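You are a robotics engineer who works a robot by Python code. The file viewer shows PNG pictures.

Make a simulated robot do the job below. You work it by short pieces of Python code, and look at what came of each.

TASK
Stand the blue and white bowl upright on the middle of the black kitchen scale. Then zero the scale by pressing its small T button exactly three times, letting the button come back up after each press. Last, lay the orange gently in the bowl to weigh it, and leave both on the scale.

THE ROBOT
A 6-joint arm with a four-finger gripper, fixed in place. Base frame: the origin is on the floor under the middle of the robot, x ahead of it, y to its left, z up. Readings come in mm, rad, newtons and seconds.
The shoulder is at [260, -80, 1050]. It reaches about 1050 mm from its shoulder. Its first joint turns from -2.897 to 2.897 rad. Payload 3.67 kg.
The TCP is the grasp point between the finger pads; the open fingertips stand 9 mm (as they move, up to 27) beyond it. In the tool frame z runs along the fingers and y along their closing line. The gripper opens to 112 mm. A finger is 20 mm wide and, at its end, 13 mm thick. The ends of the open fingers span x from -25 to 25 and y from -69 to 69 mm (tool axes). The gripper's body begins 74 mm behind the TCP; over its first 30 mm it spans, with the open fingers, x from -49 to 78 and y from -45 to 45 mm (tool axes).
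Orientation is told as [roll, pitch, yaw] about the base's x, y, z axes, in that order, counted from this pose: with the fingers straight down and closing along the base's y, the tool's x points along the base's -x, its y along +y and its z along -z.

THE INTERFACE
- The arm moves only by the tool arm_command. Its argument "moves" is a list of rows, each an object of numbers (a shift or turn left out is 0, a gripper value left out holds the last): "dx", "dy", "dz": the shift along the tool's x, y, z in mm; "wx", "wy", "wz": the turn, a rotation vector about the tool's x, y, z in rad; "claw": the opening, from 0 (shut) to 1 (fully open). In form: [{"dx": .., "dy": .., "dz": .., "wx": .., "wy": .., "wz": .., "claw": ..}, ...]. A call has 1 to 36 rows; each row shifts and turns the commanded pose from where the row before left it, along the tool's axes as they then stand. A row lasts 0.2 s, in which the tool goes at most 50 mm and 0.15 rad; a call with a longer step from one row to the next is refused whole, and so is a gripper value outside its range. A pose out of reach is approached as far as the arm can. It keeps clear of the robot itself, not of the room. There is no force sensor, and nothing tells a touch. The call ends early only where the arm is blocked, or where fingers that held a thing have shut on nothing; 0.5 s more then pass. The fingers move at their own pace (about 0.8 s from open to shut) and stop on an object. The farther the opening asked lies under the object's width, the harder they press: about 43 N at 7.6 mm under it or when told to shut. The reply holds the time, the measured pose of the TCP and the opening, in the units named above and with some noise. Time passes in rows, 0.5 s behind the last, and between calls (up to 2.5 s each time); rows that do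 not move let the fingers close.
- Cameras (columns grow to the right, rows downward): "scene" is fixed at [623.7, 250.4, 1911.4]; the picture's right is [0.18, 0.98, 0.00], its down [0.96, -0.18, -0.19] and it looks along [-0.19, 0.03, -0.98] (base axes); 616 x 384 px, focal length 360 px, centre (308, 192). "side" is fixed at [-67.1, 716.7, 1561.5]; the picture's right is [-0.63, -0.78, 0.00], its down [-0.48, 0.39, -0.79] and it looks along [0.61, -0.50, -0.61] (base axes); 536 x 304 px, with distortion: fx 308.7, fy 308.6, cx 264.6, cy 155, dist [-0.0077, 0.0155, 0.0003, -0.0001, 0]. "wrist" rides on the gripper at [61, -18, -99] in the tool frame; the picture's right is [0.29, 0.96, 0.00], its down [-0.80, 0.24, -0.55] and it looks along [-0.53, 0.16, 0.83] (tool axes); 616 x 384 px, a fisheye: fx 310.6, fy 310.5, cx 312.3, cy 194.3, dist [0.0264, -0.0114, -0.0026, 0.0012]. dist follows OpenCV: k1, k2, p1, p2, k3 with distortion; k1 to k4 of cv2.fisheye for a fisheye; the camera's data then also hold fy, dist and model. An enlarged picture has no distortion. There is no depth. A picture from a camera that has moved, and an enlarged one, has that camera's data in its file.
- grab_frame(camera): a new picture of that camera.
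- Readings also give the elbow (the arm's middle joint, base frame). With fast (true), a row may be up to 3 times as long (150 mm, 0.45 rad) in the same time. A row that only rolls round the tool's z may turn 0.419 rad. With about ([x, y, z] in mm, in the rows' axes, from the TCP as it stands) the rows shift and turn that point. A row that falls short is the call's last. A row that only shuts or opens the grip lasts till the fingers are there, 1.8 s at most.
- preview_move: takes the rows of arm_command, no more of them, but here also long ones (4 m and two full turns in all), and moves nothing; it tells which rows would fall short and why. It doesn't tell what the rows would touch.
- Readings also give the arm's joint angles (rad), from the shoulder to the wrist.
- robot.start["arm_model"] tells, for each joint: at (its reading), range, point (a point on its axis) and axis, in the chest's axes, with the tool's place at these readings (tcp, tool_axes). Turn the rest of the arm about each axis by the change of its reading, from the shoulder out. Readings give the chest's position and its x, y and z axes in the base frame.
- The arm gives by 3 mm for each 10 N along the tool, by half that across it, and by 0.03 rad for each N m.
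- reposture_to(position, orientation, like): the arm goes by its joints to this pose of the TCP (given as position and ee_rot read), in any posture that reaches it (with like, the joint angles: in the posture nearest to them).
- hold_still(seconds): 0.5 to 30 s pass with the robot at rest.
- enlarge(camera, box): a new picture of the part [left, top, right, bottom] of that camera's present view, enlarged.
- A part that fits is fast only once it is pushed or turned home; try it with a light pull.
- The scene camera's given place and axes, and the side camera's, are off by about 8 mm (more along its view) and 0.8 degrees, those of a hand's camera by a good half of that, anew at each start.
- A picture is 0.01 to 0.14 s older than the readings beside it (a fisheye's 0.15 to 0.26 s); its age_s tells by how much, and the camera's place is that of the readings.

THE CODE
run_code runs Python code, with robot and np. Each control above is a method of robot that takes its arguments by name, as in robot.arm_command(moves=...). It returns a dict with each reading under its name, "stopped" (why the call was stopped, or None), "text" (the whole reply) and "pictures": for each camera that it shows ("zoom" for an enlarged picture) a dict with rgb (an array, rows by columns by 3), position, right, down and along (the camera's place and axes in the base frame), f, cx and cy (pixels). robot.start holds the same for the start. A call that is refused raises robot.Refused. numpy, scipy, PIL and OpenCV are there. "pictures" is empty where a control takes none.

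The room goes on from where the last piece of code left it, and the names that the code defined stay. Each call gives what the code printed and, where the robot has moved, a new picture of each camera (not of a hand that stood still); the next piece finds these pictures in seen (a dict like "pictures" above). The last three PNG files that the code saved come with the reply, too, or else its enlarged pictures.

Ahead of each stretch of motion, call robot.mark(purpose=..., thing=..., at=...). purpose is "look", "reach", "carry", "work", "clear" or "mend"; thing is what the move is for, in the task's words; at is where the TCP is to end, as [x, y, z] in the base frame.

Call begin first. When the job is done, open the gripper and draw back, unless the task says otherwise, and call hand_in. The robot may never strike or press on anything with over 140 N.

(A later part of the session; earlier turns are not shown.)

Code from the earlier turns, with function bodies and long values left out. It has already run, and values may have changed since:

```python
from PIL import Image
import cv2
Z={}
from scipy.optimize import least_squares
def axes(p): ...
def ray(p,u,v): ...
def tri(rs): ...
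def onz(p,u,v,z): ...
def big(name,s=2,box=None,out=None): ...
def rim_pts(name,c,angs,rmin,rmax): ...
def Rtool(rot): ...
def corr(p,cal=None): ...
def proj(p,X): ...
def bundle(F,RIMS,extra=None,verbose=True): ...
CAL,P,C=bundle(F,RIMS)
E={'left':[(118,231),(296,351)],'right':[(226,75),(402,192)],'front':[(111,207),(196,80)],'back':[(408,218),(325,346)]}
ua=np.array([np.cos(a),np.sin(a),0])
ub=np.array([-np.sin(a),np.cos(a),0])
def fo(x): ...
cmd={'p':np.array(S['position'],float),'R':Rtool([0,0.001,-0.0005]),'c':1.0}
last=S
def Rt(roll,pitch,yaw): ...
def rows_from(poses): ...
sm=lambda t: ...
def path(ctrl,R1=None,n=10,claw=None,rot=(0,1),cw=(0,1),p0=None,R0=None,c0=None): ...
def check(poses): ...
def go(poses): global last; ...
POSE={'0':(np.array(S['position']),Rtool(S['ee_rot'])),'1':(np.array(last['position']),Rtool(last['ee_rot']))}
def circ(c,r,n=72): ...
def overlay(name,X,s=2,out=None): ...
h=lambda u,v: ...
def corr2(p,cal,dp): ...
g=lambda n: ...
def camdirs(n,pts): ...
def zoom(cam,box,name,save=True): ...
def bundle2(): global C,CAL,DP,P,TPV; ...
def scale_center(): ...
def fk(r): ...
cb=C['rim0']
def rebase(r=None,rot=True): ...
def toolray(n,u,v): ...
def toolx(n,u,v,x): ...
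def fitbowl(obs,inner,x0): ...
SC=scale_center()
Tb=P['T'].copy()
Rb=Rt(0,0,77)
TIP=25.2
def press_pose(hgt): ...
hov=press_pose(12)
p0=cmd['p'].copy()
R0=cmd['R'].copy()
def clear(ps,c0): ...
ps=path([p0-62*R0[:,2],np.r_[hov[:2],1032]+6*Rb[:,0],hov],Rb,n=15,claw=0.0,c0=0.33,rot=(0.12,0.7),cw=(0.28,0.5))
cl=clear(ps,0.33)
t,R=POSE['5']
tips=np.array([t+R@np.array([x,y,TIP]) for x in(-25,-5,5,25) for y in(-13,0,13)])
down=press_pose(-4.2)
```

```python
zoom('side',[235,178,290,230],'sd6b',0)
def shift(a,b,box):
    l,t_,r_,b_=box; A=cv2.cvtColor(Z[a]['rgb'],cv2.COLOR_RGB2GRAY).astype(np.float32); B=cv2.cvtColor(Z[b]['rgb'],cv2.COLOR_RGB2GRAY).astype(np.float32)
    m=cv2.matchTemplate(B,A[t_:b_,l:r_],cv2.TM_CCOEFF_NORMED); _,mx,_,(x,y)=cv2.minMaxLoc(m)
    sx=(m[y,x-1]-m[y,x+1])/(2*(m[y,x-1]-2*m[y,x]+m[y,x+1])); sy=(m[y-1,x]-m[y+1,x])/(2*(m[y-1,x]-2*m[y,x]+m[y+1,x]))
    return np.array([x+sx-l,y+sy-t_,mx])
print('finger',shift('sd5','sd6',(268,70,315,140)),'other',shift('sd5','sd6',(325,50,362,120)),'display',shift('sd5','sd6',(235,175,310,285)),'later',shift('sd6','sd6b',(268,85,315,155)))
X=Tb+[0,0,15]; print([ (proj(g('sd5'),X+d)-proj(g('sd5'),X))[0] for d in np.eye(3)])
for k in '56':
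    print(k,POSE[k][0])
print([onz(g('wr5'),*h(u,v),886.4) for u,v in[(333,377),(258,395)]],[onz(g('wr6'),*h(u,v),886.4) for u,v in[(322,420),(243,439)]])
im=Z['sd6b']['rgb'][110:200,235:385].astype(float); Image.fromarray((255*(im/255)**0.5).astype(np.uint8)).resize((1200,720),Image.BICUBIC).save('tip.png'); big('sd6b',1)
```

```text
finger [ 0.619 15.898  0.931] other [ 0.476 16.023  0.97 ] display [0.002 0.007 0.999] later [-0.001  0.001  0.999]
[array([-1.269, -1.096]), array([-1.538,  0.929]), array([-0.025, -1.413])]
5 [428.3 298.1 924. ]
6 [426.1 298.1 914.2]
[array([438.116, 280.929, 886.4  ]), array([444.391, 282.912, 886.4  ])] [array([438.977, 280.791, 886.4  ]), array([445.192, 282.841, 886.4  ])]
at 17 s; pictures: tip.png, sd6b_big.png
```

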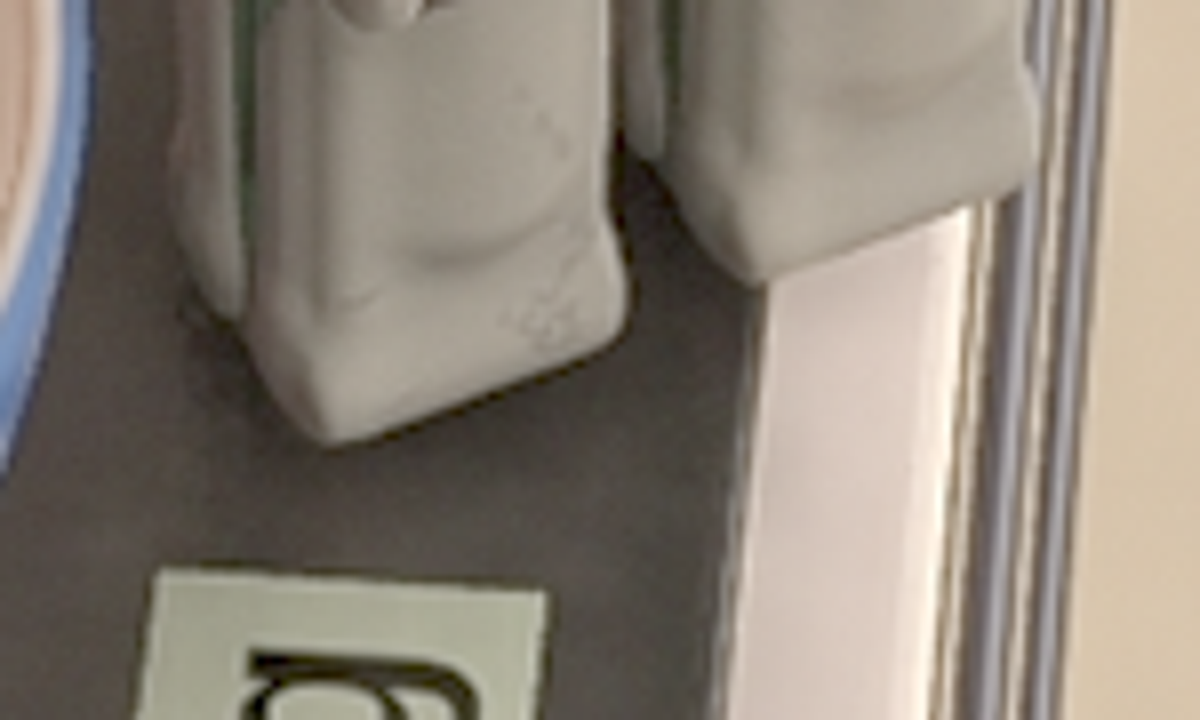

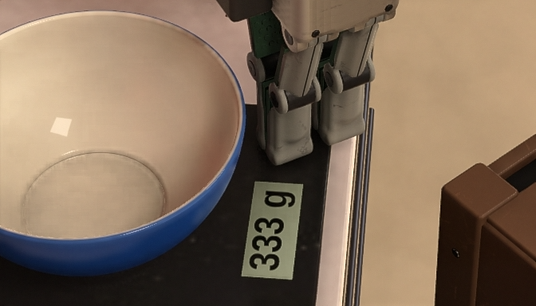

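```python
down2=down-[0,0,1.5]
robot.mark(purpose='work',thing='T button',at=down2.tolist())
r=go([(down2,Rb,None)])
print('fk',fk(last)[0]+[1.45,.9,-1.3],down2)
POSE['7']=(np.array(last['position']),Rtool(last['ee_rot']))
zoom('side',[235,178,290,230],'sd7')
print('finger',shift('sd6','sd7',(268,85,315,155)),'display',shift('sd6','sd7',(235,175,310,285)))
```

```text
time_s: 17.2
position: [426.1, 298.0, 914.1]
ee_rot: [0.003, -0.012, 1.35]
opening: 0.0
joint angles: [-1.321, 0.302, 0.0, 2.258, 0.003, 0.571, -0.033]
elbow: [300.5, 76.6, 1443.4]
joints allow a turn about the tool's z of: [2.967, -2.967]
chest position: [262.0, 1.1, 1048.4]
chest axes: [[1.0, 0.0, -0.001], [0.0, 1.0, -0.0004], [0.001, 0.0004, 1.0]] 
stopped None
meas-cmd [-1.637 -0.06   5.012] [0.012 0.    0.006]
fk [429.289 298.899 912.193] [427.737 298.06  909.088]
finger [0.143 0.056 0.991] display [ 0.001 -0.001  1.   ]
at 17 s; pictures: scene, wrist, side, sd7.png
```

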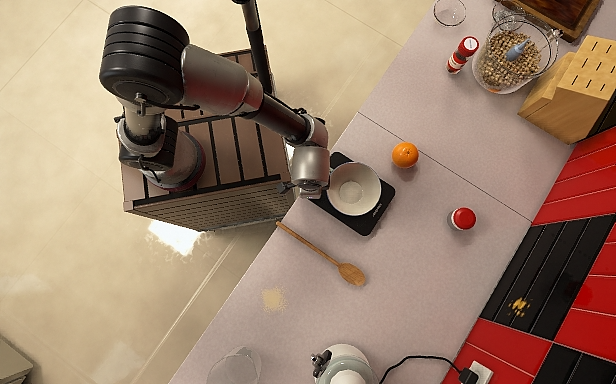

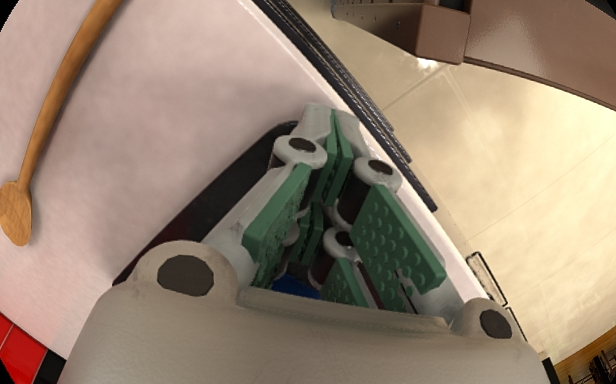

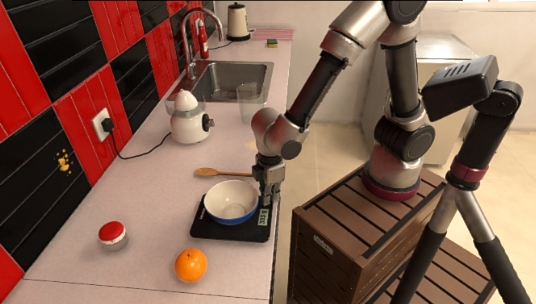

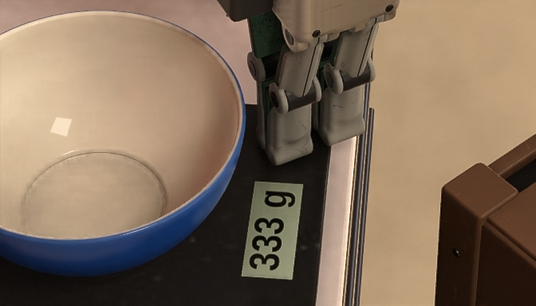

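```python
up=press_pose(9)
robot.mark(purpose='work',thing='T button',at=up.tolist())
r=go(path([up],Rb,n=3))
POSE['8']=(np.array(last['position']),Rtool(last['ee_rot']))
zoom('side',[235,178,290,230],'sd8',0); big('sd8')
```

```text
time_s: 18.3
position: [426.7, 297.8, 924.5]
ee_rot: [0.003, -0.008, 1.35]
opening: 0.0
joint angles: [-1.321, 0.279, 0.0, 2.248, 0.005, 0.607, -0.033]
elbow: [299.7, 68.1, 1446.9]
joints allow a turn about the tool's z of: [2.967, -2.967]
chest position: [262.1, 1.3, 1048.3]
chest axes: [[1.0, 0.0, -0.0012], [0.0, 1.0, -0.0007], [0.0012, 0.0007, 1.0]] 
stopped None
meas-cmd [-1.037 -0.26   0.712] [0.008 0.001 0.006]
at 18 s; pictures: scene, wrist, side, sd8_big.png
```

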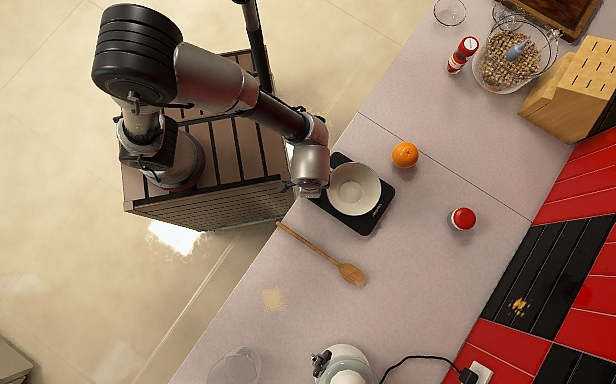

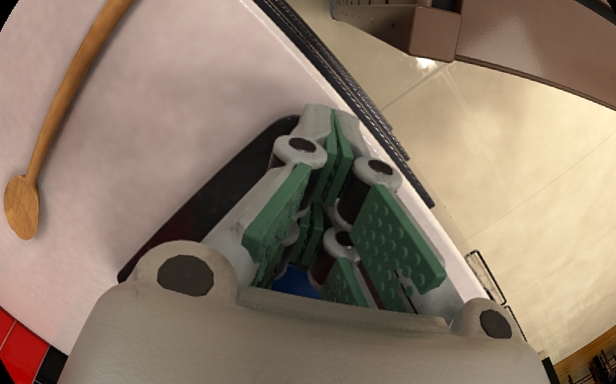

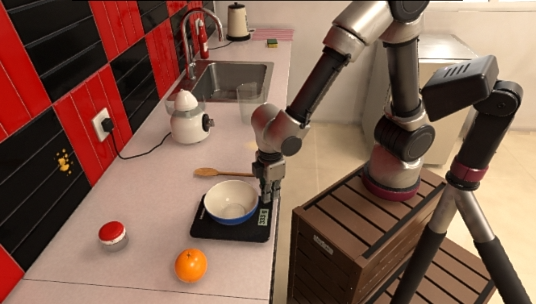

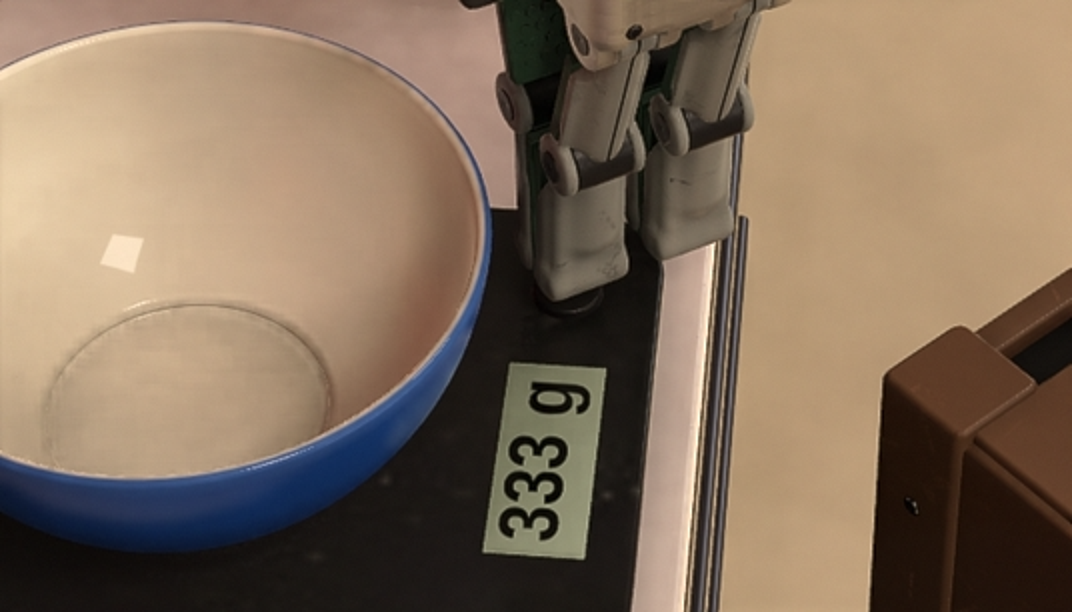

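```python
zoom('side',[235,178,290,230],'sd8b',0)
def gam(a,s,ga=0.5): 
    im=Image.fromarray((255*(a/255.)**ga).astype(np.uint8)); return np.array(im.resize((im.width*s,im.height*s),Image.BICUBIC))
Image.fromarray(np.vstack([gam(Z['wr4']['rgb'][0:50,370:490],10),gam(Z['wr3']['rgb'][0:40,360:480],10)])).save('a.png')
Image.fromarray(np.hstack([gam(Z['wr_disp']['rgb'][370:480,60:160],6),gam(Z['sd_disp']['rgb'][40:95,255:310],12)])).save('b.png')
Image.fromarray(np.vstack([np.hstack([gam(Z[n]['rgb'][115:195,245:335],7) for n in ns]) for ns in(('sd5','sd7'),('sd8','sd8b'))])).save('c.png')
print(shift('sd5','sd8b',(235,175,310,285)))
```

```text
[ 0.    -0.002  1.   ]
at 18 s; pictures: a.png, b.png, c.png
```

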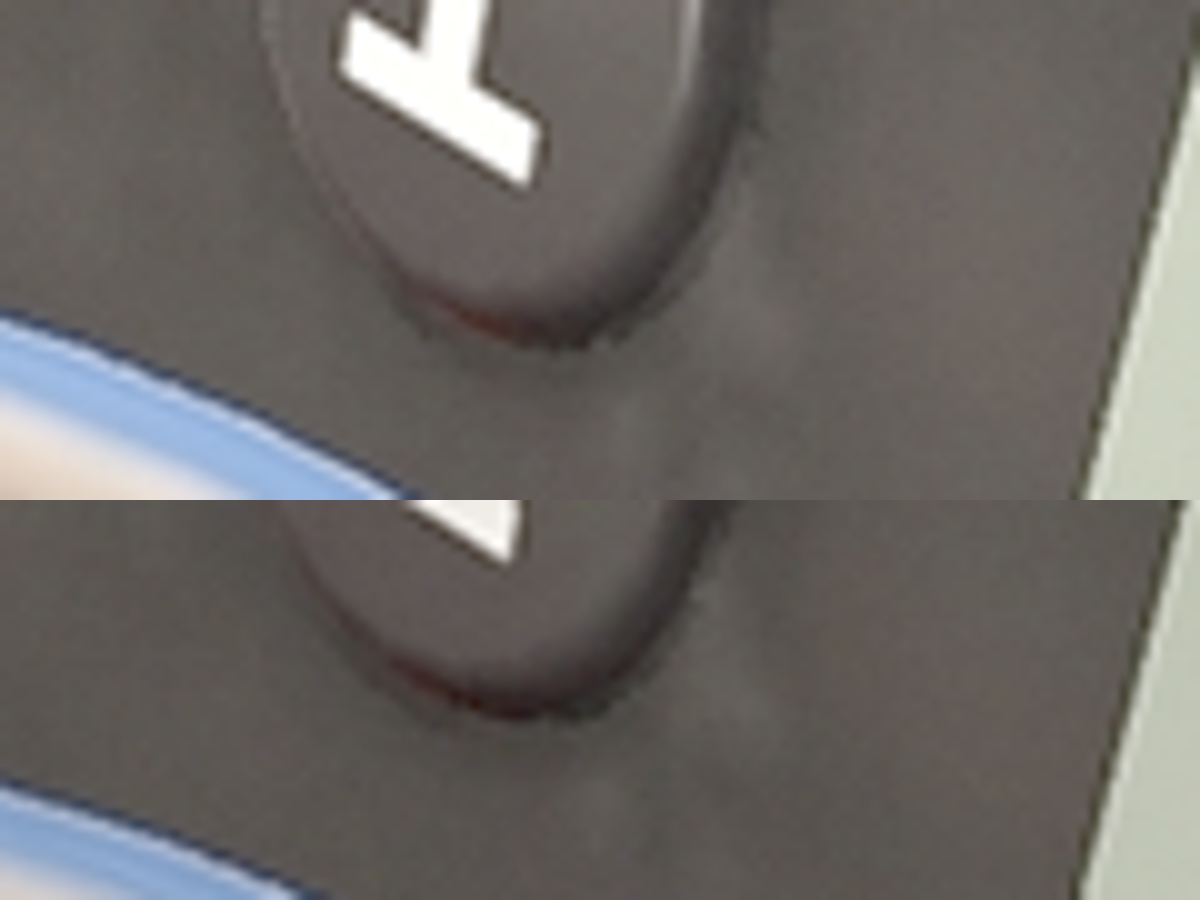

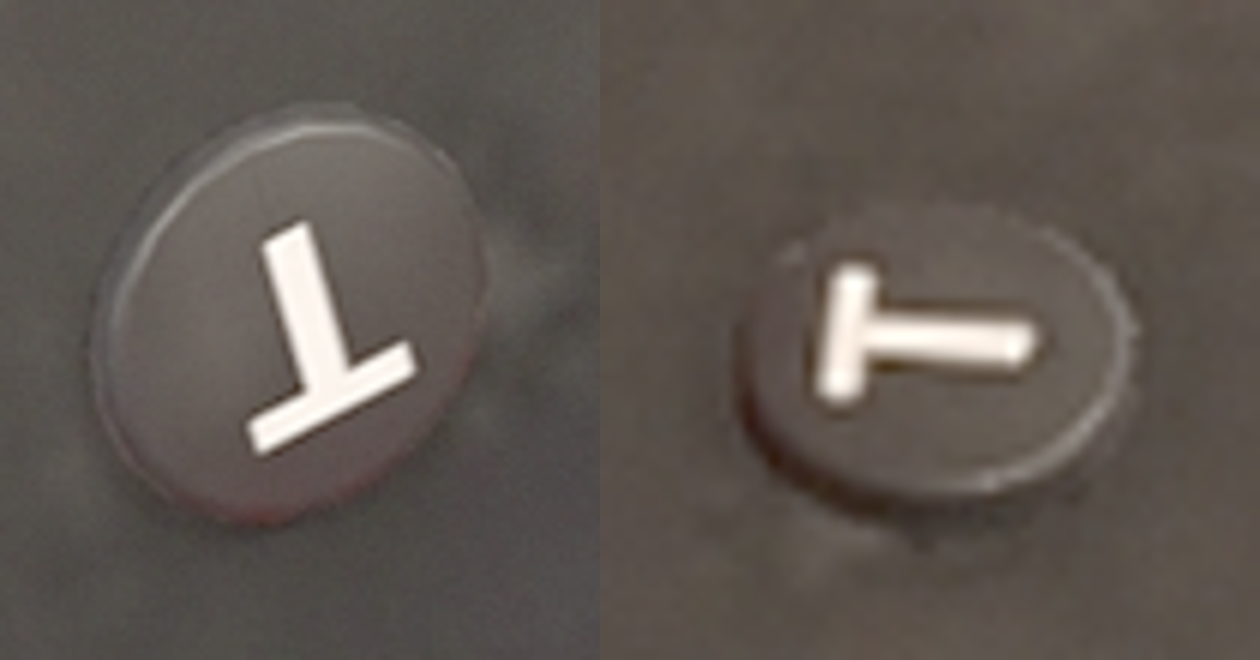

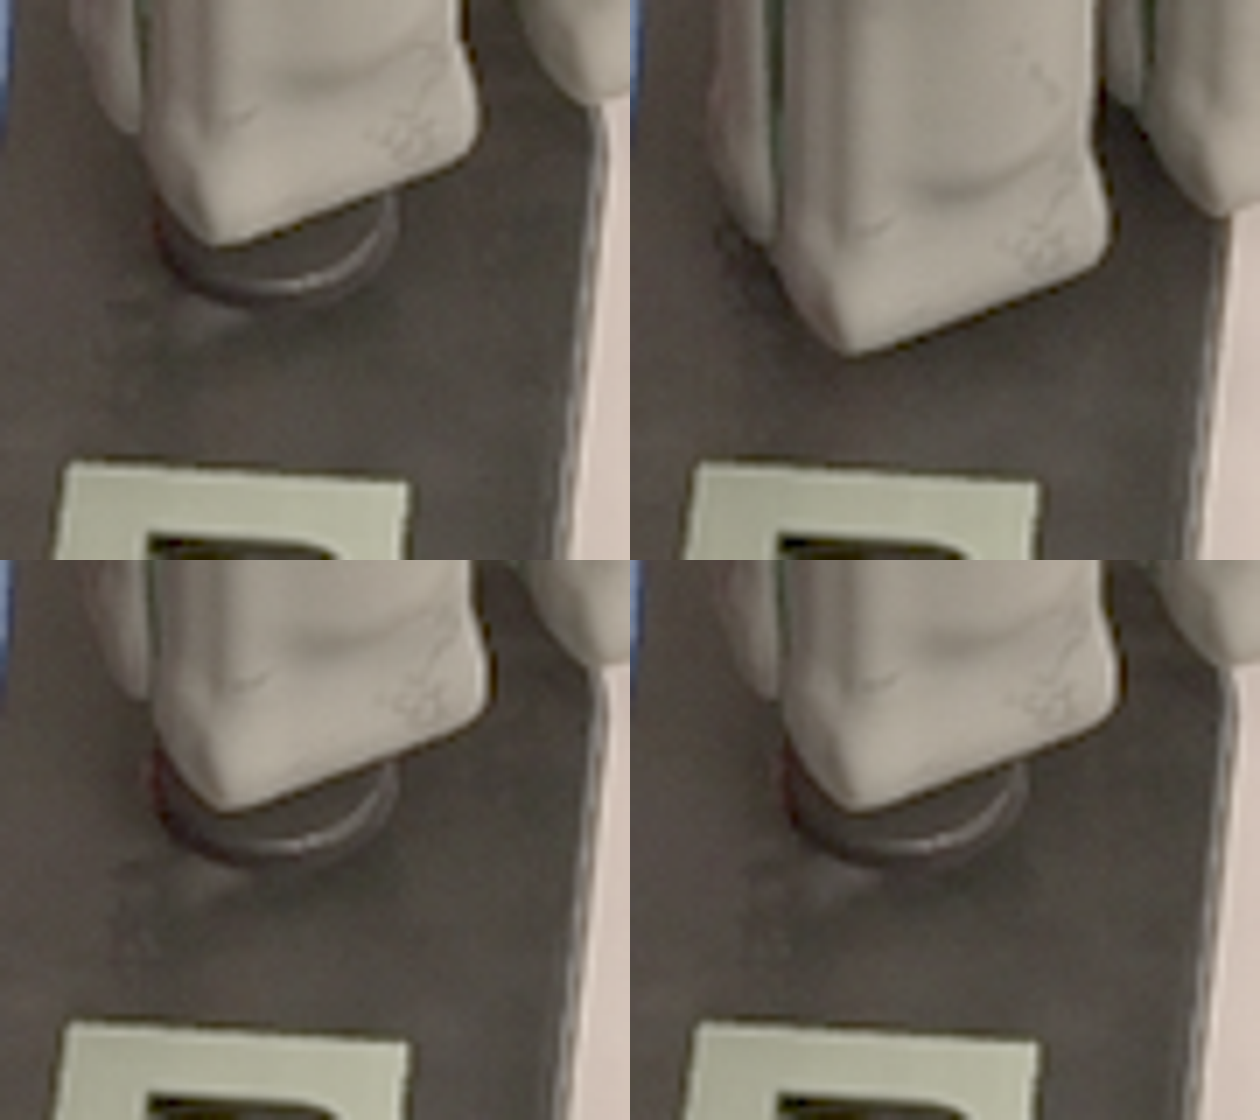

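```python
robot.mark(purpose='work',thing='T button',at=down2.tolist())
r=go(path([down2],Rb,n=4))
zoom('side',[235,178,290,230],'sd9'); print('vs first press',shift('sd7','sd9',(268,85,315,155)))
robot.mark(purpose='work',thing='T button',at=up.tolist())
r=go(path([up],Rb,n=3))
zoom('side',[235,178,290,230],'sd10')
```

```text
time_s: 19.3
position: [427.4, 296.9, 913.3]
ee_rot: [0.003, -0.012, 1.35]
opening: 0.0
joint angles: [-1.323, 0.3, 0.0, 2.258, 0.003, 0.571, -0.031]
elbow: [302.9, 77.8, 1444.4]
joints allow a turn about the tool's z of: [2.967, -2.967]
chest position: [261.9, 1.0, 1048.4]
chest axes: [[1.0, 0.0, -0.001], [0.0, 1.0, -0.0003], [0.001, 0.0003, 1.0]] 
stopped None
meas-cmd [-0.337 -1.16   4.212] [0.012 0.    0.006]
vs first press [0.897 0.178 0.992]
time_s: 20.3
position: [427.6, 298.0, 923.8]
ee_rot: [0.003, -0.008, 1.35]
opening: 0.0
joint angles: [-1.323, 0.281, 0.0, 2.248, 0.005, 0.606, -0.031]
elbow: [299.8, 71.1, 1445.9]
joints allow a turn about the tool's z of: [2.967, -2.967]
chest position: [262.1, 1.3, 1048.3]
chest axes: [[1.0, 0.0, -0.0012], [0.0, 1.0, -0.0007], [0.0012, 0.0007, 1.0]] 
stopped None
meas-cmd [-0.137 -0.06   0.012] [0.008 0.001 0.006]
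at 20 s; pictures: scene, wrist, side, sd9.png, sd10.png
```

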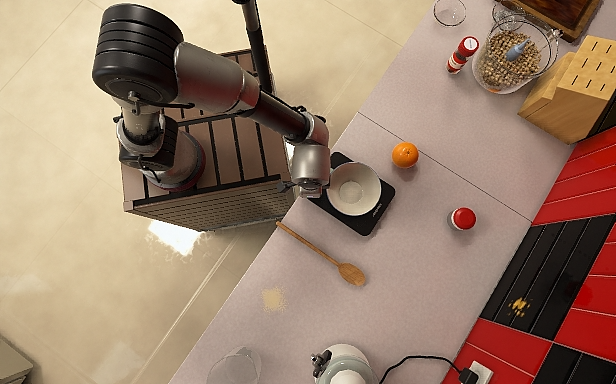

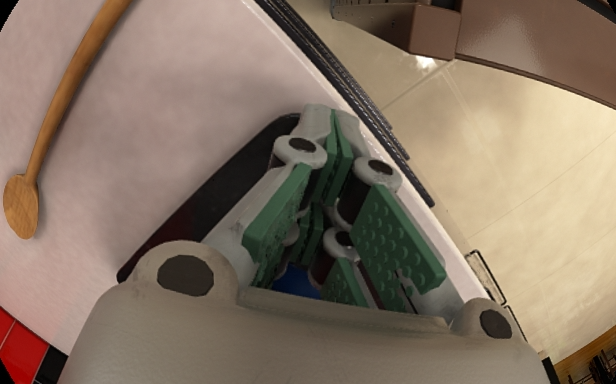

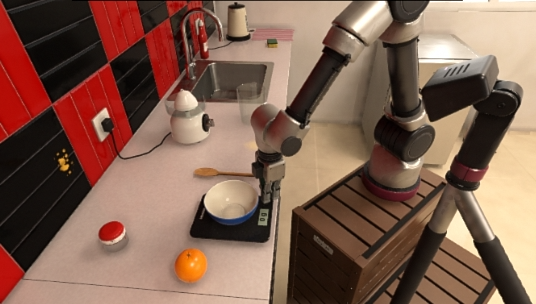

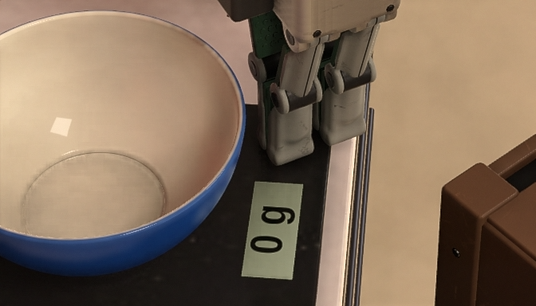

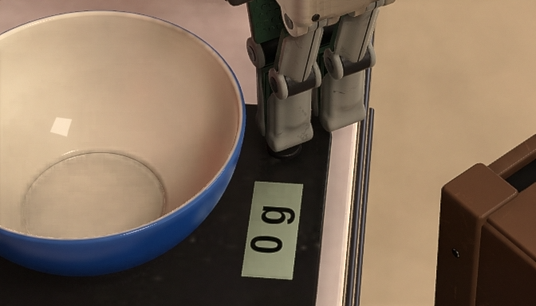

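```python
zoom('side',[242,180,292,230],'sdA',0); zoom('wrist',[240,60,440,260],'wrA',0)
off=-4.5*Rb[:,1]; down3=down2+off
ps=path([down2],Rb,n=4)
ps=[(q+off*f,Q,c) for (q,Q,c),f in zip(ps,(0.7,1,1,1))]
robot.mark(purpose='work',thing='T button',at=down3.tolist())
r=go(ps)
POSE['11']=(np.array(last['position']),Rtool(last['ee_rot']))
print('fk',fk(last)[0]+[1.45,.9,-1.3])
zoom('side',[235,178,290,230],'sd11',0); zoom('side',[242,180,292,230],'sdB',0); zoom('wrist',[240,60,440,260],'wr11',0)
print('vs first press',shift('sd7','sd11',(268,85,315,155)),'expected',proj(g('sd5'),Tb+off)-proj(g('sd5'),Tb))
Image.fromarray(np.vstack([np.hstack([gam(Z[n]['rgb'][125:180,255:320],10) for n in ns]) for ns in(('sd10','sd11'),('sd7','sd9'))])).save('c.png'); big('sd11')
```

```text
time_s: 21.4
position: [432.5, 297.6, 912.9]
ee_rot: [0.003, -0.012, 1.35]
opening: 0.0
joint angles: [-1.311, 0.305, 0.0, 2.251, 0.003, 0.574, -0.044]
elbow: [304.6, 78.0, 1442.2]
joints allow a turn about the tool's z of: [2.967, -2.967]
chest position: [261.9, 1.0, 1048.4]
chest axes: [[1.0, 0.0, -0.001], [0.0, 1.0, -0.0004], [0.001, 0.0004, 1.0]] 
stopped None
meas-cmd [0.378 0.552 3.812] [0.012 0.    0.006]
fk [433.613 299.606 912.663]
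vs first press [-5.514 -4.996  0.963] expected [[-3.961 -5.743]]
at 21 s; pictures: scene, wrist, side, c.png, sd11_big.png
```

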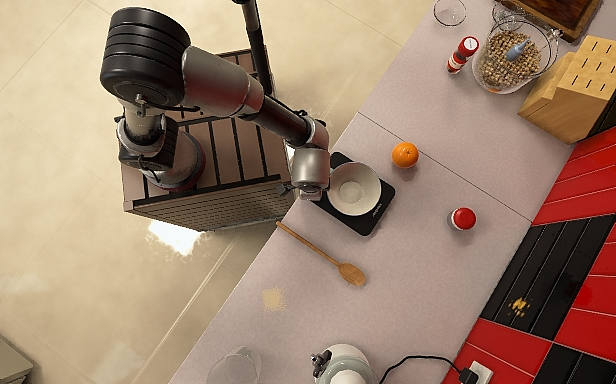

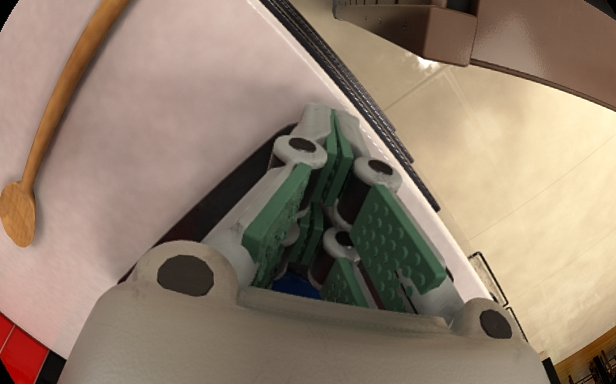

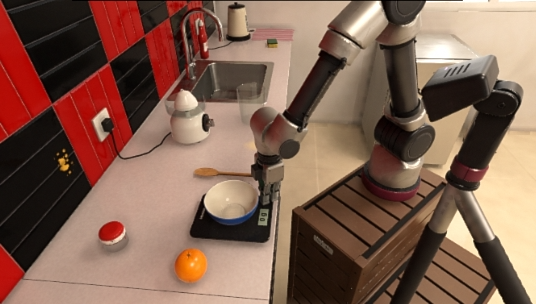

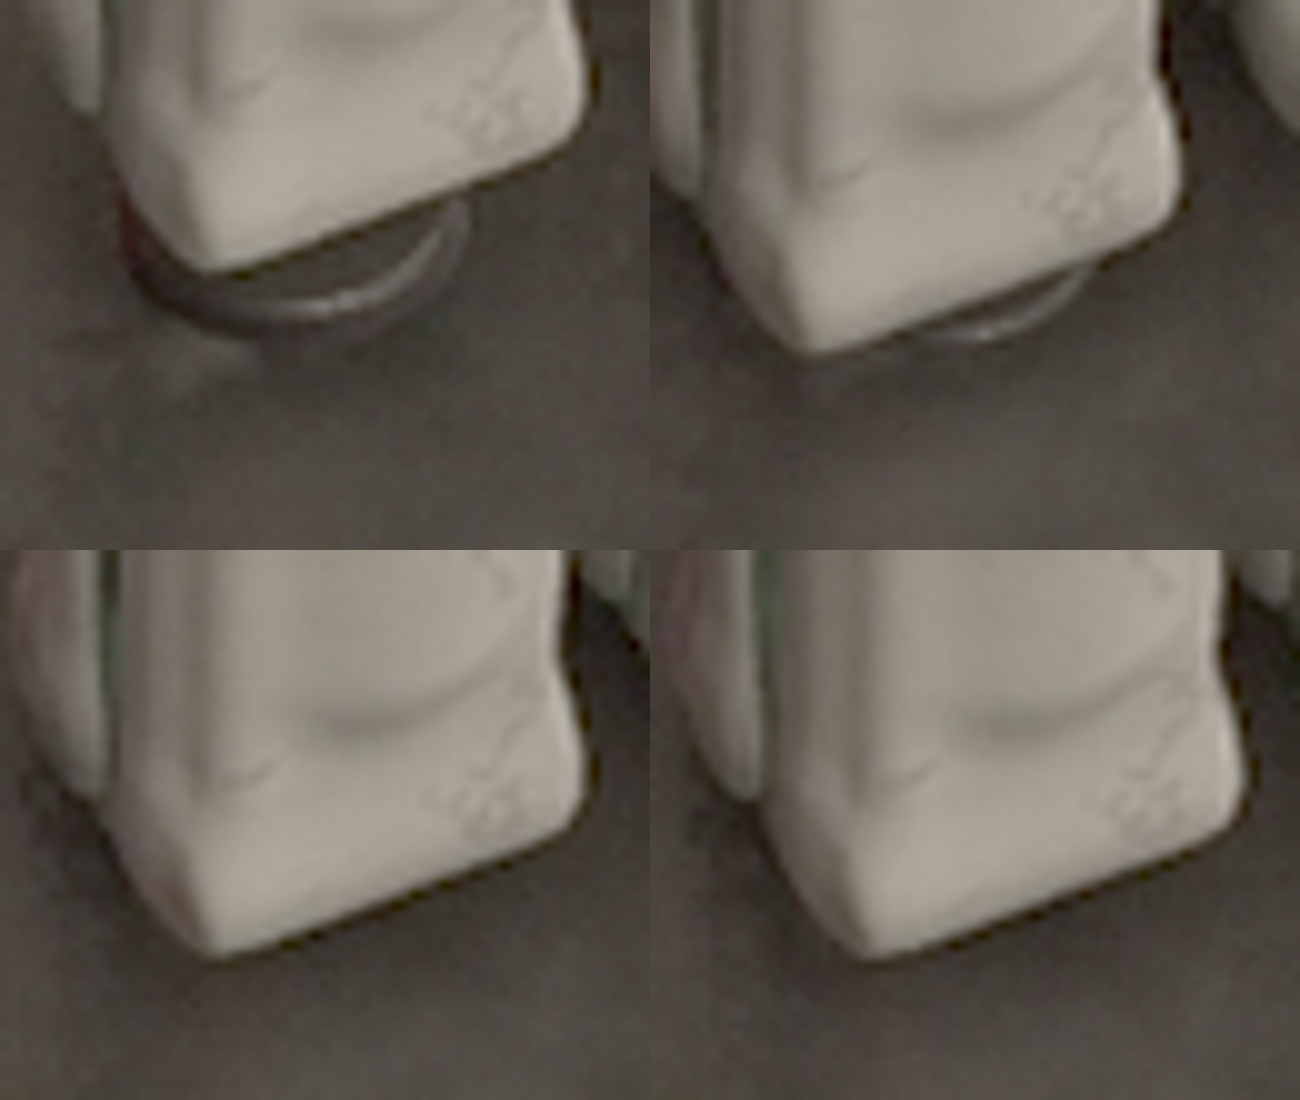

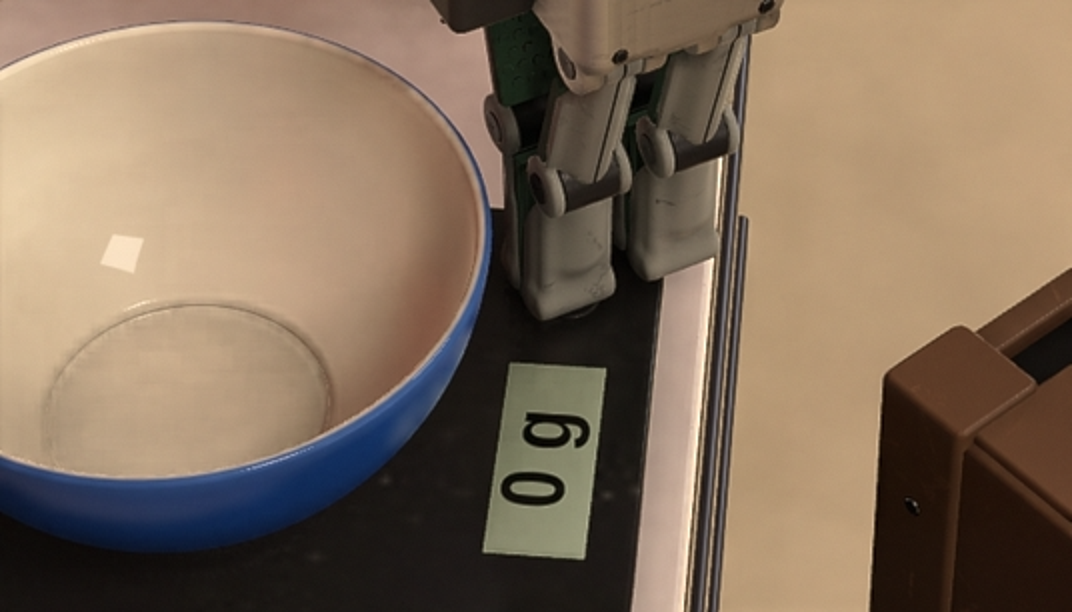

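```python
# hand shift between press 1 and 3 from the wrist view of the scale's corner and the side view of the finger
p6=g('wr6'); rows=[];rhs=[]
for box in[(105,200,172,240),(5,270,60,330)]:
    s=shift('wr6','wr11',box); print(box,s)
box=(105,200,172,240); s=shift('wr6','wr11',box); X=onz(p6,140,213,886.4)
Jw=np.array([(proj(p6,X-d)-proj(p6,X))[0] for d in np.eye(3)]).T
Js=np.array([(proj(g('sd5'),Tb+[0,0,15]+d)-proj(g('sd5'),Tb+[0,0,15]))[0] for d in np.eye(3)]).T
s2=shift('sd6','sd11',(268,85,315,155))
print('hand shift',np.linalg.lstsq(np.vstack([Jw,Js]),np.r_[s[:2],s2[:2]],rcond=None)[:2])
zoom('scene',[373,123,437,187],'sc_or',0)
rays={}
for n in('sc_or','sd_or','wr_scale'):
    hsv=cv2.cvtColor(Z[n]['rgb'],cv2.COLOR_RGB2HSV); m=((hsv[...,1]>160)&(hsv[...,0]>4)&(hsv[...,0]<25)&(hsv[...,2]>70)).astype(np.uint8)
    cs,_=cv2.findContours(m,cv2.RETR_EXTERNAL,cv2.CHAIN_APPROX_NONE); c=cv2.convexHull(max(cs,key=cv2.contourArea))[:,0]
    rays[n]=[ray(g(n),u,v) for u,v in c]
def fo(x):
    M=np.array([[x[3],x[6],x[7]],[x[6],x[4],x[8]],[x[7],x[8],x[5]]]); Mi=np.linalg.inv(M); r=[]
    for n in rays:
        for o,d in rays[n]:
            e=Mi@d; r.append(37*(np.linalg.norm(np.cross(Mi@(x[:3]-o),e/np.linalg.norm(e)))-1))
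    return np.r_[r,x[6:]*0.3]
s=least_squares(fo,[377,588,904,37,37,36,0,0,0]); OR=s.x; print(OR,np.std(s.fun))
M=np.array([[OR[3],OR[6],OR[7]],[OR[6],OR[4],OR[8]],[OR[7],OR[8],OR[5]]])
for yaw in(45,60,77,90,105): print(yaw,2*np.linalg.norm(M@Rt(0,0,yaw)[:,1]))
big('sc_or',1)
```

```text
(105, 200, 172, 240) [ 441.269 -185.986    0.809]
(5, 270, 60, 330) [ 6.012 21.004  0.998]
hand shift (array([63.401, 29.547,  5.849]), array([18297.205]))
[376.121 588.346 902.898  36.827  37.344  39.495  -0.139   0.16   -0.749] 0.43147349465889473
45 74.46187292069257
60 74.16285886050294
77 73.83293600490096
90 73.65563228348536
105 73.5846841136157
at 21 s; pictures: sc_or_big.png
```

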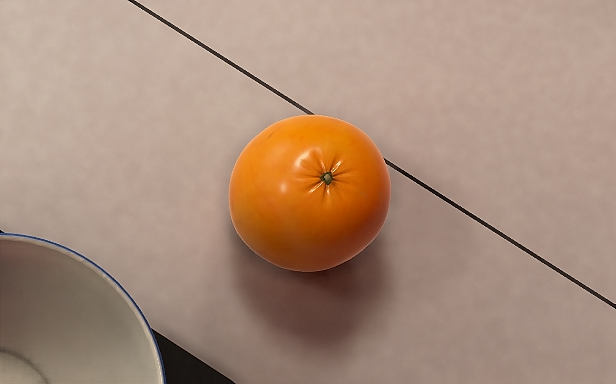

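```python
from scipy.ndimage import gaussian_filter1d
def edge(name,us,vf,sgn):
    im=cv2.cvtColor(Z[name]['rgb'],cv2.COLOR_RGB2GRAY).astype(float); out=[]
    for u in us:
        v0=int(vf(u)); a=max(v0-35,0); col=im[a:v0+35,u]; d=sgn*gaussian_filter1d(col,1.0,order=1); i=int(np.argmax(d[1:-1]))+1
        out.append((u,a+i+(d[i-1]-d[i+1])/(2*(d[i-1]-2*d[i]+d[i+1]))))
    return np.array(out)
A=[];B=[]
for us,vf,z,nrm in((range(5,85,4),lambda u:328-0.92*u,886.4,ub),(range(215,400,8),lambda u:(u-186)*1.2,868,ua)):
    v=[np.mean([onz(p6,a,b,z)@nrm for a,b in edge(n,us,vf,-1)]) for n in('wr6','wr11')]
    e=edge('wr6',us,vf,-1).mean(0); o,d=ray(p6,*e)
    A.append(np.r_[nrm[:2],-(d@nrm)/d[2]]); B.append(v[0]-v[1])
print(np.array(A),B)
print('hand shift press 1 -> 3',np.linalg.lstsq(np.vstack([np.array(A)*3,Js]),np.r_[np.array(B)*3,s2[:2]],rcond=None)[:2])
```

```text
[[-0.707  0.707  0.209]
 [ 0.707  0.707  0.096]] [np.float64(-3.3393029359108226), np.float64(-4.422115400240102)]
hand shift press 1 -> 3 (array([ 0.783, -3.798, -0.387]), array([150.078]))
at 21 s; pictures: none, as the robot has not moved
```

```python
A=[];B=[]
for us,vf,z,nrm,sg in((range(5,85,4),lambda u:328-0.92*u,886.4,ub,-1),(range(215,400,8),lambda u:(u-186)*1.2,868,ua,1)):
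    vv=[[onz(p6,a,b,z)@nrm for a,b in edge(n,us,vf,sg)] for n in('wr6','wr11')]; v=np.median(vv,axis=1); print(np.std(vv,axis=1))
    e=edge('wr6',us,vf,sg).mean(0); o,d=ray(p6,*e)
    A.append(np.r_[nrm[:2],-(d@nrm)/d[2]]); B.append(v[0]-v[1])
print(B,'hand shift press 1 -> 3',np.linalg.lstsq(np.vstack([np.array(A)*3,Js]),np.r_[np.array(B)*3,s2[:2]],rcond=None)[:2])
```

```text
[0.009 0.008]
[1.606 0.011]
[np.float64(-3.3420770959990875), np.float64(2.495228264284492)] hand shift press 1 -> 3 (array([ 4.227, -0.479, -0.076]), array([0.636]))
at 21 s; pictures: none, as the robot has not moved
```

```python
Ro_=Rt(0,0,84)
oc=np.array([376.1,588.3,903.8])
po=oc+[0,0,14.0]
p0=cmd['p'].copy()
ps=path([p0+[0,0,95]+4*Rb[:,0],p0+[-8,45,125],po+[0,0,115],po],Ro_,n=19,claw=0.88,rot=(0.2,0.75),cw=(0.25,0.6))
cl=clear(ps,0); print(cl); print([q.round().tolist() for q,_,_ in ps]); check(ps)
assert min(cl)>10
robot.mark(purpose='reach',thing='orange',at=po.tolist())
r=go(ps)
POSE['12']=(np.array(last['position']),Rtool(last['ee_rot']))
zoom('scene',[295,125,435,245],'sc12',0); zoom('side',[150,180,290,300],'sd12',0); zoom('wrist',[170,40,490,300],'wr12',0)
big('sc12');big('sd12'); overlay('wr12',circ(oc,37,36),s=1)
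```

```text
[16.6, 16.9, 17.0, 16.2, 15.3, 35.3, 47.0, 51.1, 53.0, 56.1, 52.8, 46.7, 43.0, 50.7, 61.5, 67.3, 69.4, 69.9, 69.9]
[[432.0, 297.0, 913.0], [432.0, 297.0, 923.0], [432.0, 297.0, 940.0], [431.0, 297.0, 962.0], [430.0, 301.0, 988.0], [428.0, 313.0, 1015.0], [423.0, 343.0, 1027.0], [417.0, 377.0, 1031.0], [410.0, 412.0, 1033.0], [403.0, 448.0, 1033.0], [397.0, 483.0, 1033.0], [390.0, 517.0, 1027.0], [384.0, 546.0, 1013.0], [380.0, 568.0, 993.0], [378.0, 580.0, 970.0], [377.0, 586.0, 949.0], [376.0, 588.0, 932.0], [376.0, 588.0, 922.0], [376.0, 588.0, 918.0]]
n 19 max step 36.49555907209018 0.01752060829779744
every row is in reach
time_s: 25.5
position: [375.1, 588.6, 919.9]
ee_rot: [-0.003, -0.005, 1.467]
opening: 98.7
joint angles: [-1.504, 0.792, 0.0, 1.326, -0.003, 1.018, 0.038]
elbow: [281.6, 249.4, 1320.4]
joints allow a turn about the tool's z of: [2.967, -2.967]
chest position: [260.7, 1.9, 1048.2]
chest axes: [[1.0, 0.0, -0.0011], [0.0, 1.0, -0.0016], [0.0011, 0.0016, 1.0]] 
stopped None
meas-cmd [-1.   0.3  2.1] [ 0.005 -0.004  0.001]
at 26 s; pictures: scene, wrist, side, sc12_big.png, sd12_big.png, wr12_ov.png
```

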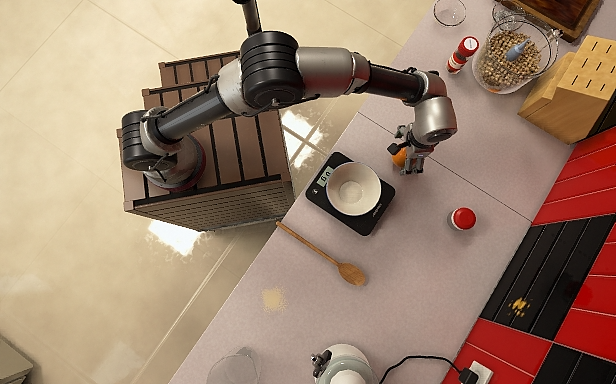

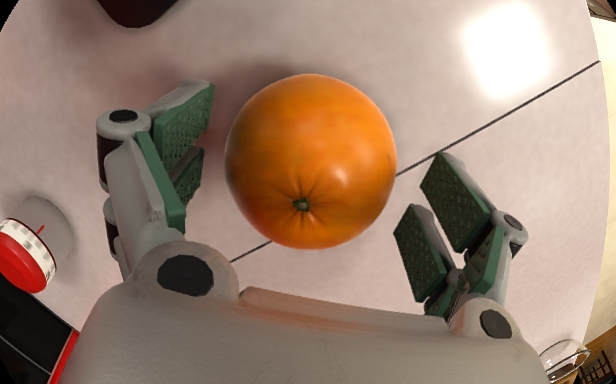

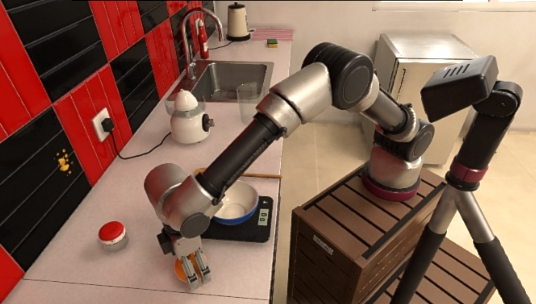

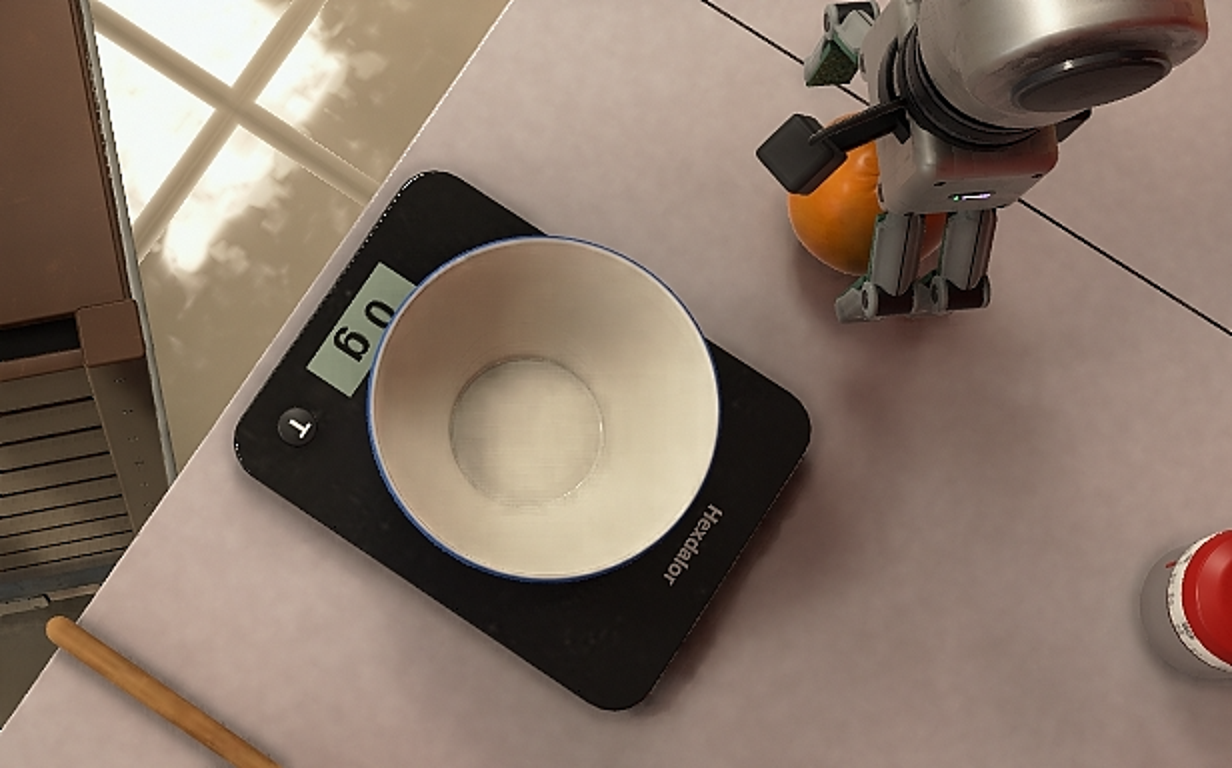

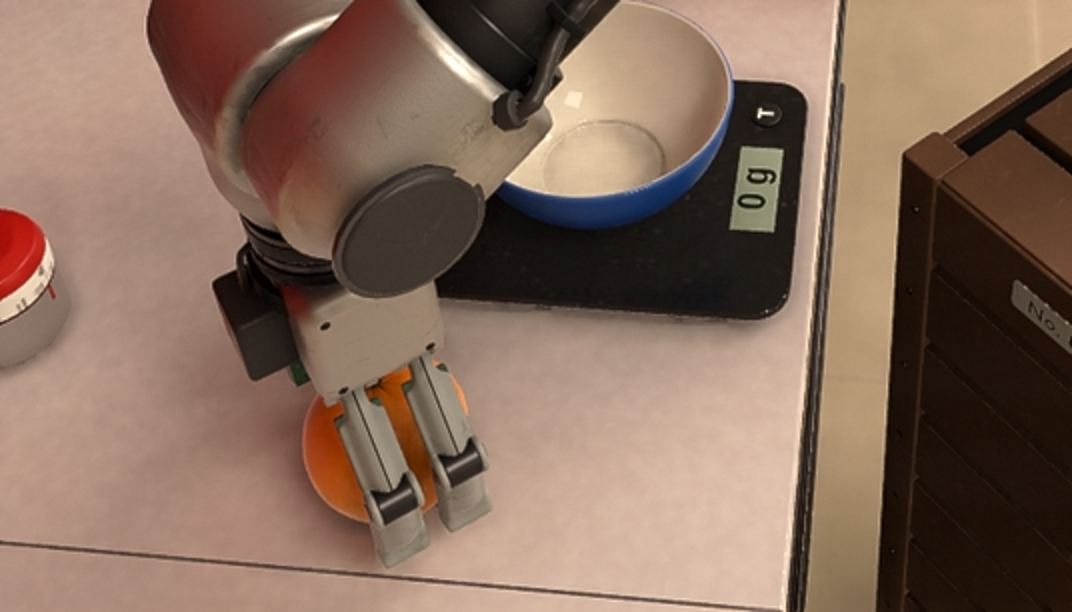

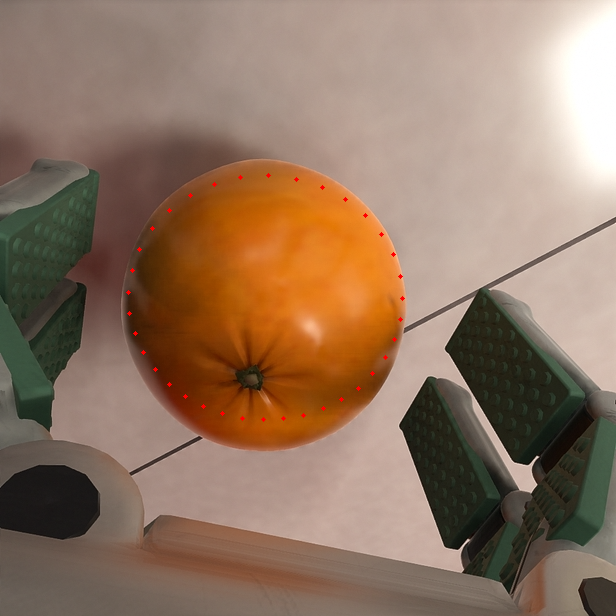

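```python
print('fk',fk(last)[0]+[1.45,.9,-1.3])
po2=po+[0.7,0,-2.0]
robot.mark(purpose='reach',thing='orange',at=po2.tolist())
r=go([(po2,Ro_,0.76),(po2,Ro_,0.605)])
print('fk',fk(last)[0]+[1.45,.9,-1.3])
POSE['13']=(np.array(last['position']),Rtool(last['ee_rot']))
zoom('wrist',[170,40,490,300],'wr13')
pts=rim_pts('sc12',(271,204),np.arange(0,360,12),78,95)
X=np.array([onz(g('sc12'),u,v,SC[2]+68.5) for u,v in pts]); s=least_squares(lambda c:np.hypot(*(X[:,:2]-c[:2]).T)-c[2],[453,412,73]); BC=s.x; print(len(pts),BC,SC)
```

```text
fk [375.386 589.596 918.649]
time_s: 26.9
position: [374.7, 589.2, 918.4]
ee_rot: [-0.003, -0.004, 1.467]
opening: 69.8
joint angles: [-1.503, 0.796, 0.0, 1.323, -0.002, 1.018, 0.037]
elbow: [285.2, 250.3, 1316.5]
joints allow a turn about the tool's z of: [2.967, -2.967]
chest position: [260.7, 1.8, 1048.3]
chest axes: [[1.0, 0.0, -0.0011], [0.0, 1.0, -0.0014], [0.0011, 0.0014, 1.0]] 
stopped None
meas-cmd [-2.1  0.9  2.6] [ 0.004 -0.003  0.001]
fk [375.896 590.057 917.142]
27 [453.814 412.78   73.527] [453.688 412.043 886.909]
at 27 s; pictures: scene, wrist, side, wr13.png
```

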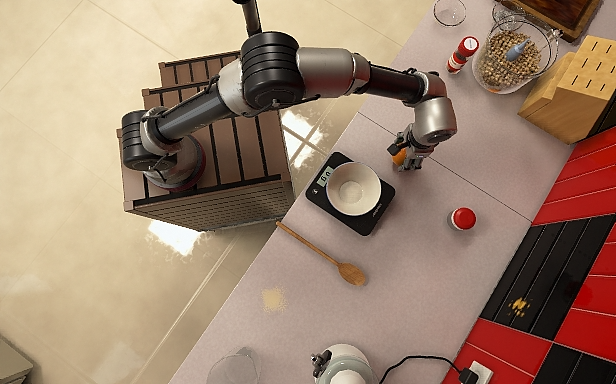

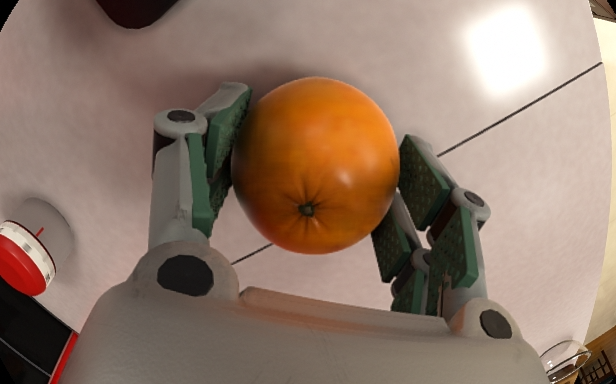

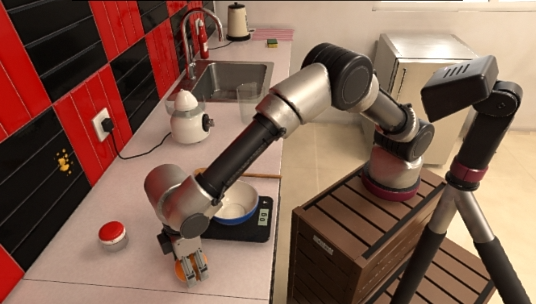

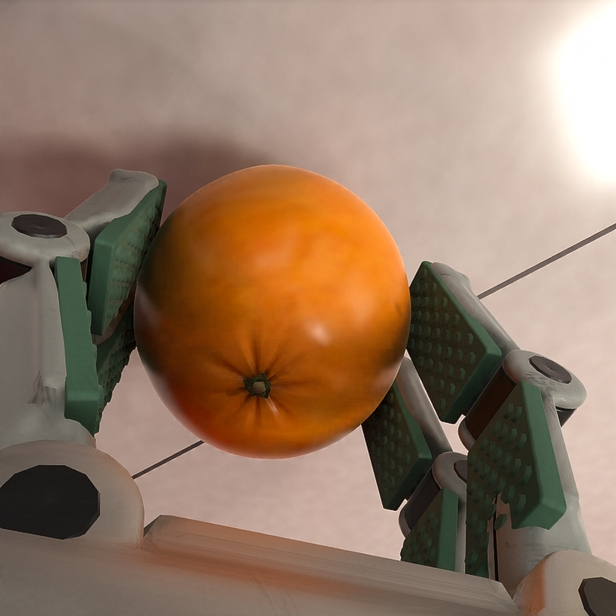

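```python
def orange_tool(n):
    hsv=cv2.cvtColor(Z[n]['rgb'],cv2.COLOR_RGB2HSV); m=((hsv[...,1]>140)&(hsv[...,0]>2)&(hsv[...,0]<28)&(hsv[...,2]>35)).astype(np.uint8)
    cs,_=cv2.findContours(m,cv2.RETR_EXTERNAL,cv2.CHAIN_APPROX_NONE); c=cv2.convexHull(max(cs,key=cv2.contourArea))[:,0]
    rs=[toolray(n,u,v) for u,v in c]
    return least_squares(lambda x:[np.linalg.norm(np.cross(x-o,d))-37.2 for o,d in rs],[0,0,14],loss='soft_l1',f_scale=.5).x
ot=orange_tool('wr13'); print(ot,orange_tool('wr12'))
cmd['p']=(np.array(last['position'])+fk(last)[0]+[1.45,.9,-1.3])/2
Rl=Rt(0,0,77)
pl=np.r_[BC[:2]-(Rl@ot)[:2],cmd['p'][2]+18.3+8.5]
p0=cmd['p'].copy()
ps=path([p0+[0,0,135],np.r_[pl[:2],p0[2]+135],pl+[0,0,5]],Rl,n=16,rot=(0.2,0.8))
ps=ps[:-1]+[(pl+[0,0,z],Rl,None) for z in(3.5,1.2,0)]
rim=circ(np.r_[BC[:2],SC[2]+67],73.5,180)
cl=[round(float(np.linalg.norm(rim-(q+Q@ot),axis=1).min()-40),1) for q,Q,_ in ps]; print(cl,clear([(q,Q,.65) for q,Q,_ in ps],0),[round(q[2]) for q,_,_ in ps]); check(ps)
assert min(cl)>12
robot.mark(purpose='carry',thing='orange',at=pl.tolist())
r=go(ps)
POSE['14']=(np.array(last['position']),Rtool(last['ee_rot']))
zoom('scene',[295,140,405,245],'sc14',0); zoom('side',[185,165,285,250],'sd14',0); zoom('wrist',[130,0,530,320],'wr14')
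big('sc14',1);big('sd14'); print(orange_tool('wr14'))
```

```text
[ 0.79  -1.521 13.882] [ 1.73  -1.594 17.06 ]
[87.2, 83.3, 78.3, 73.7, 70.2, 66.9, 60.9, 51.6, 43.9, 40.1, 36.9, 33.5, 32.1, 33.0, 34.8, 36.1, 36.7, 37.1] [74.6, 74.3, 73.1, 69.8, 64.7, 64.1, 67.3, 72.2, 71.7, 63.3, 45.8, 23.7, 10.1, 12.0, 12.5, 12.5, 12.5, 12.5] [922, 933, 950, 972, 998, 1023, 1043, 1052, 1052, 1043, 1026, 1003, 982, 965, 954, 948, 946, 945]
n 18 max step 32.59183775759683 0.01899011401299179
every row is in reach
time_s: 30.7
position: [452.8, 412.1, 945.1]
ee_rot: [0.005, -0.005, 1.347]
opening: 69.8
joint angles: [-1.328, 0.454, 0.0, 1.878, 0.005, 0.803, -0.023]
elbow: [312.1, 134.9, 1416.9]
joints allow a turn about the tool's z of: [2.967, -2.967]
chest position: [262.3, 1.8, 1048.7]
chest axes: [[1.0, 0.0, -0.0012], [0.0, 1.0, -0.001], [0.0012, 0.001, 1.0]] 
stopped None
meas-cmd [ 0.29  -1.791  0.529] [0.006 0.004 0.003]
[ 2.343  0.713 13.713]
at 31 s; pictures: scene, wrist, side, wr14.png, sc14_big.png, sd14_big.png
```

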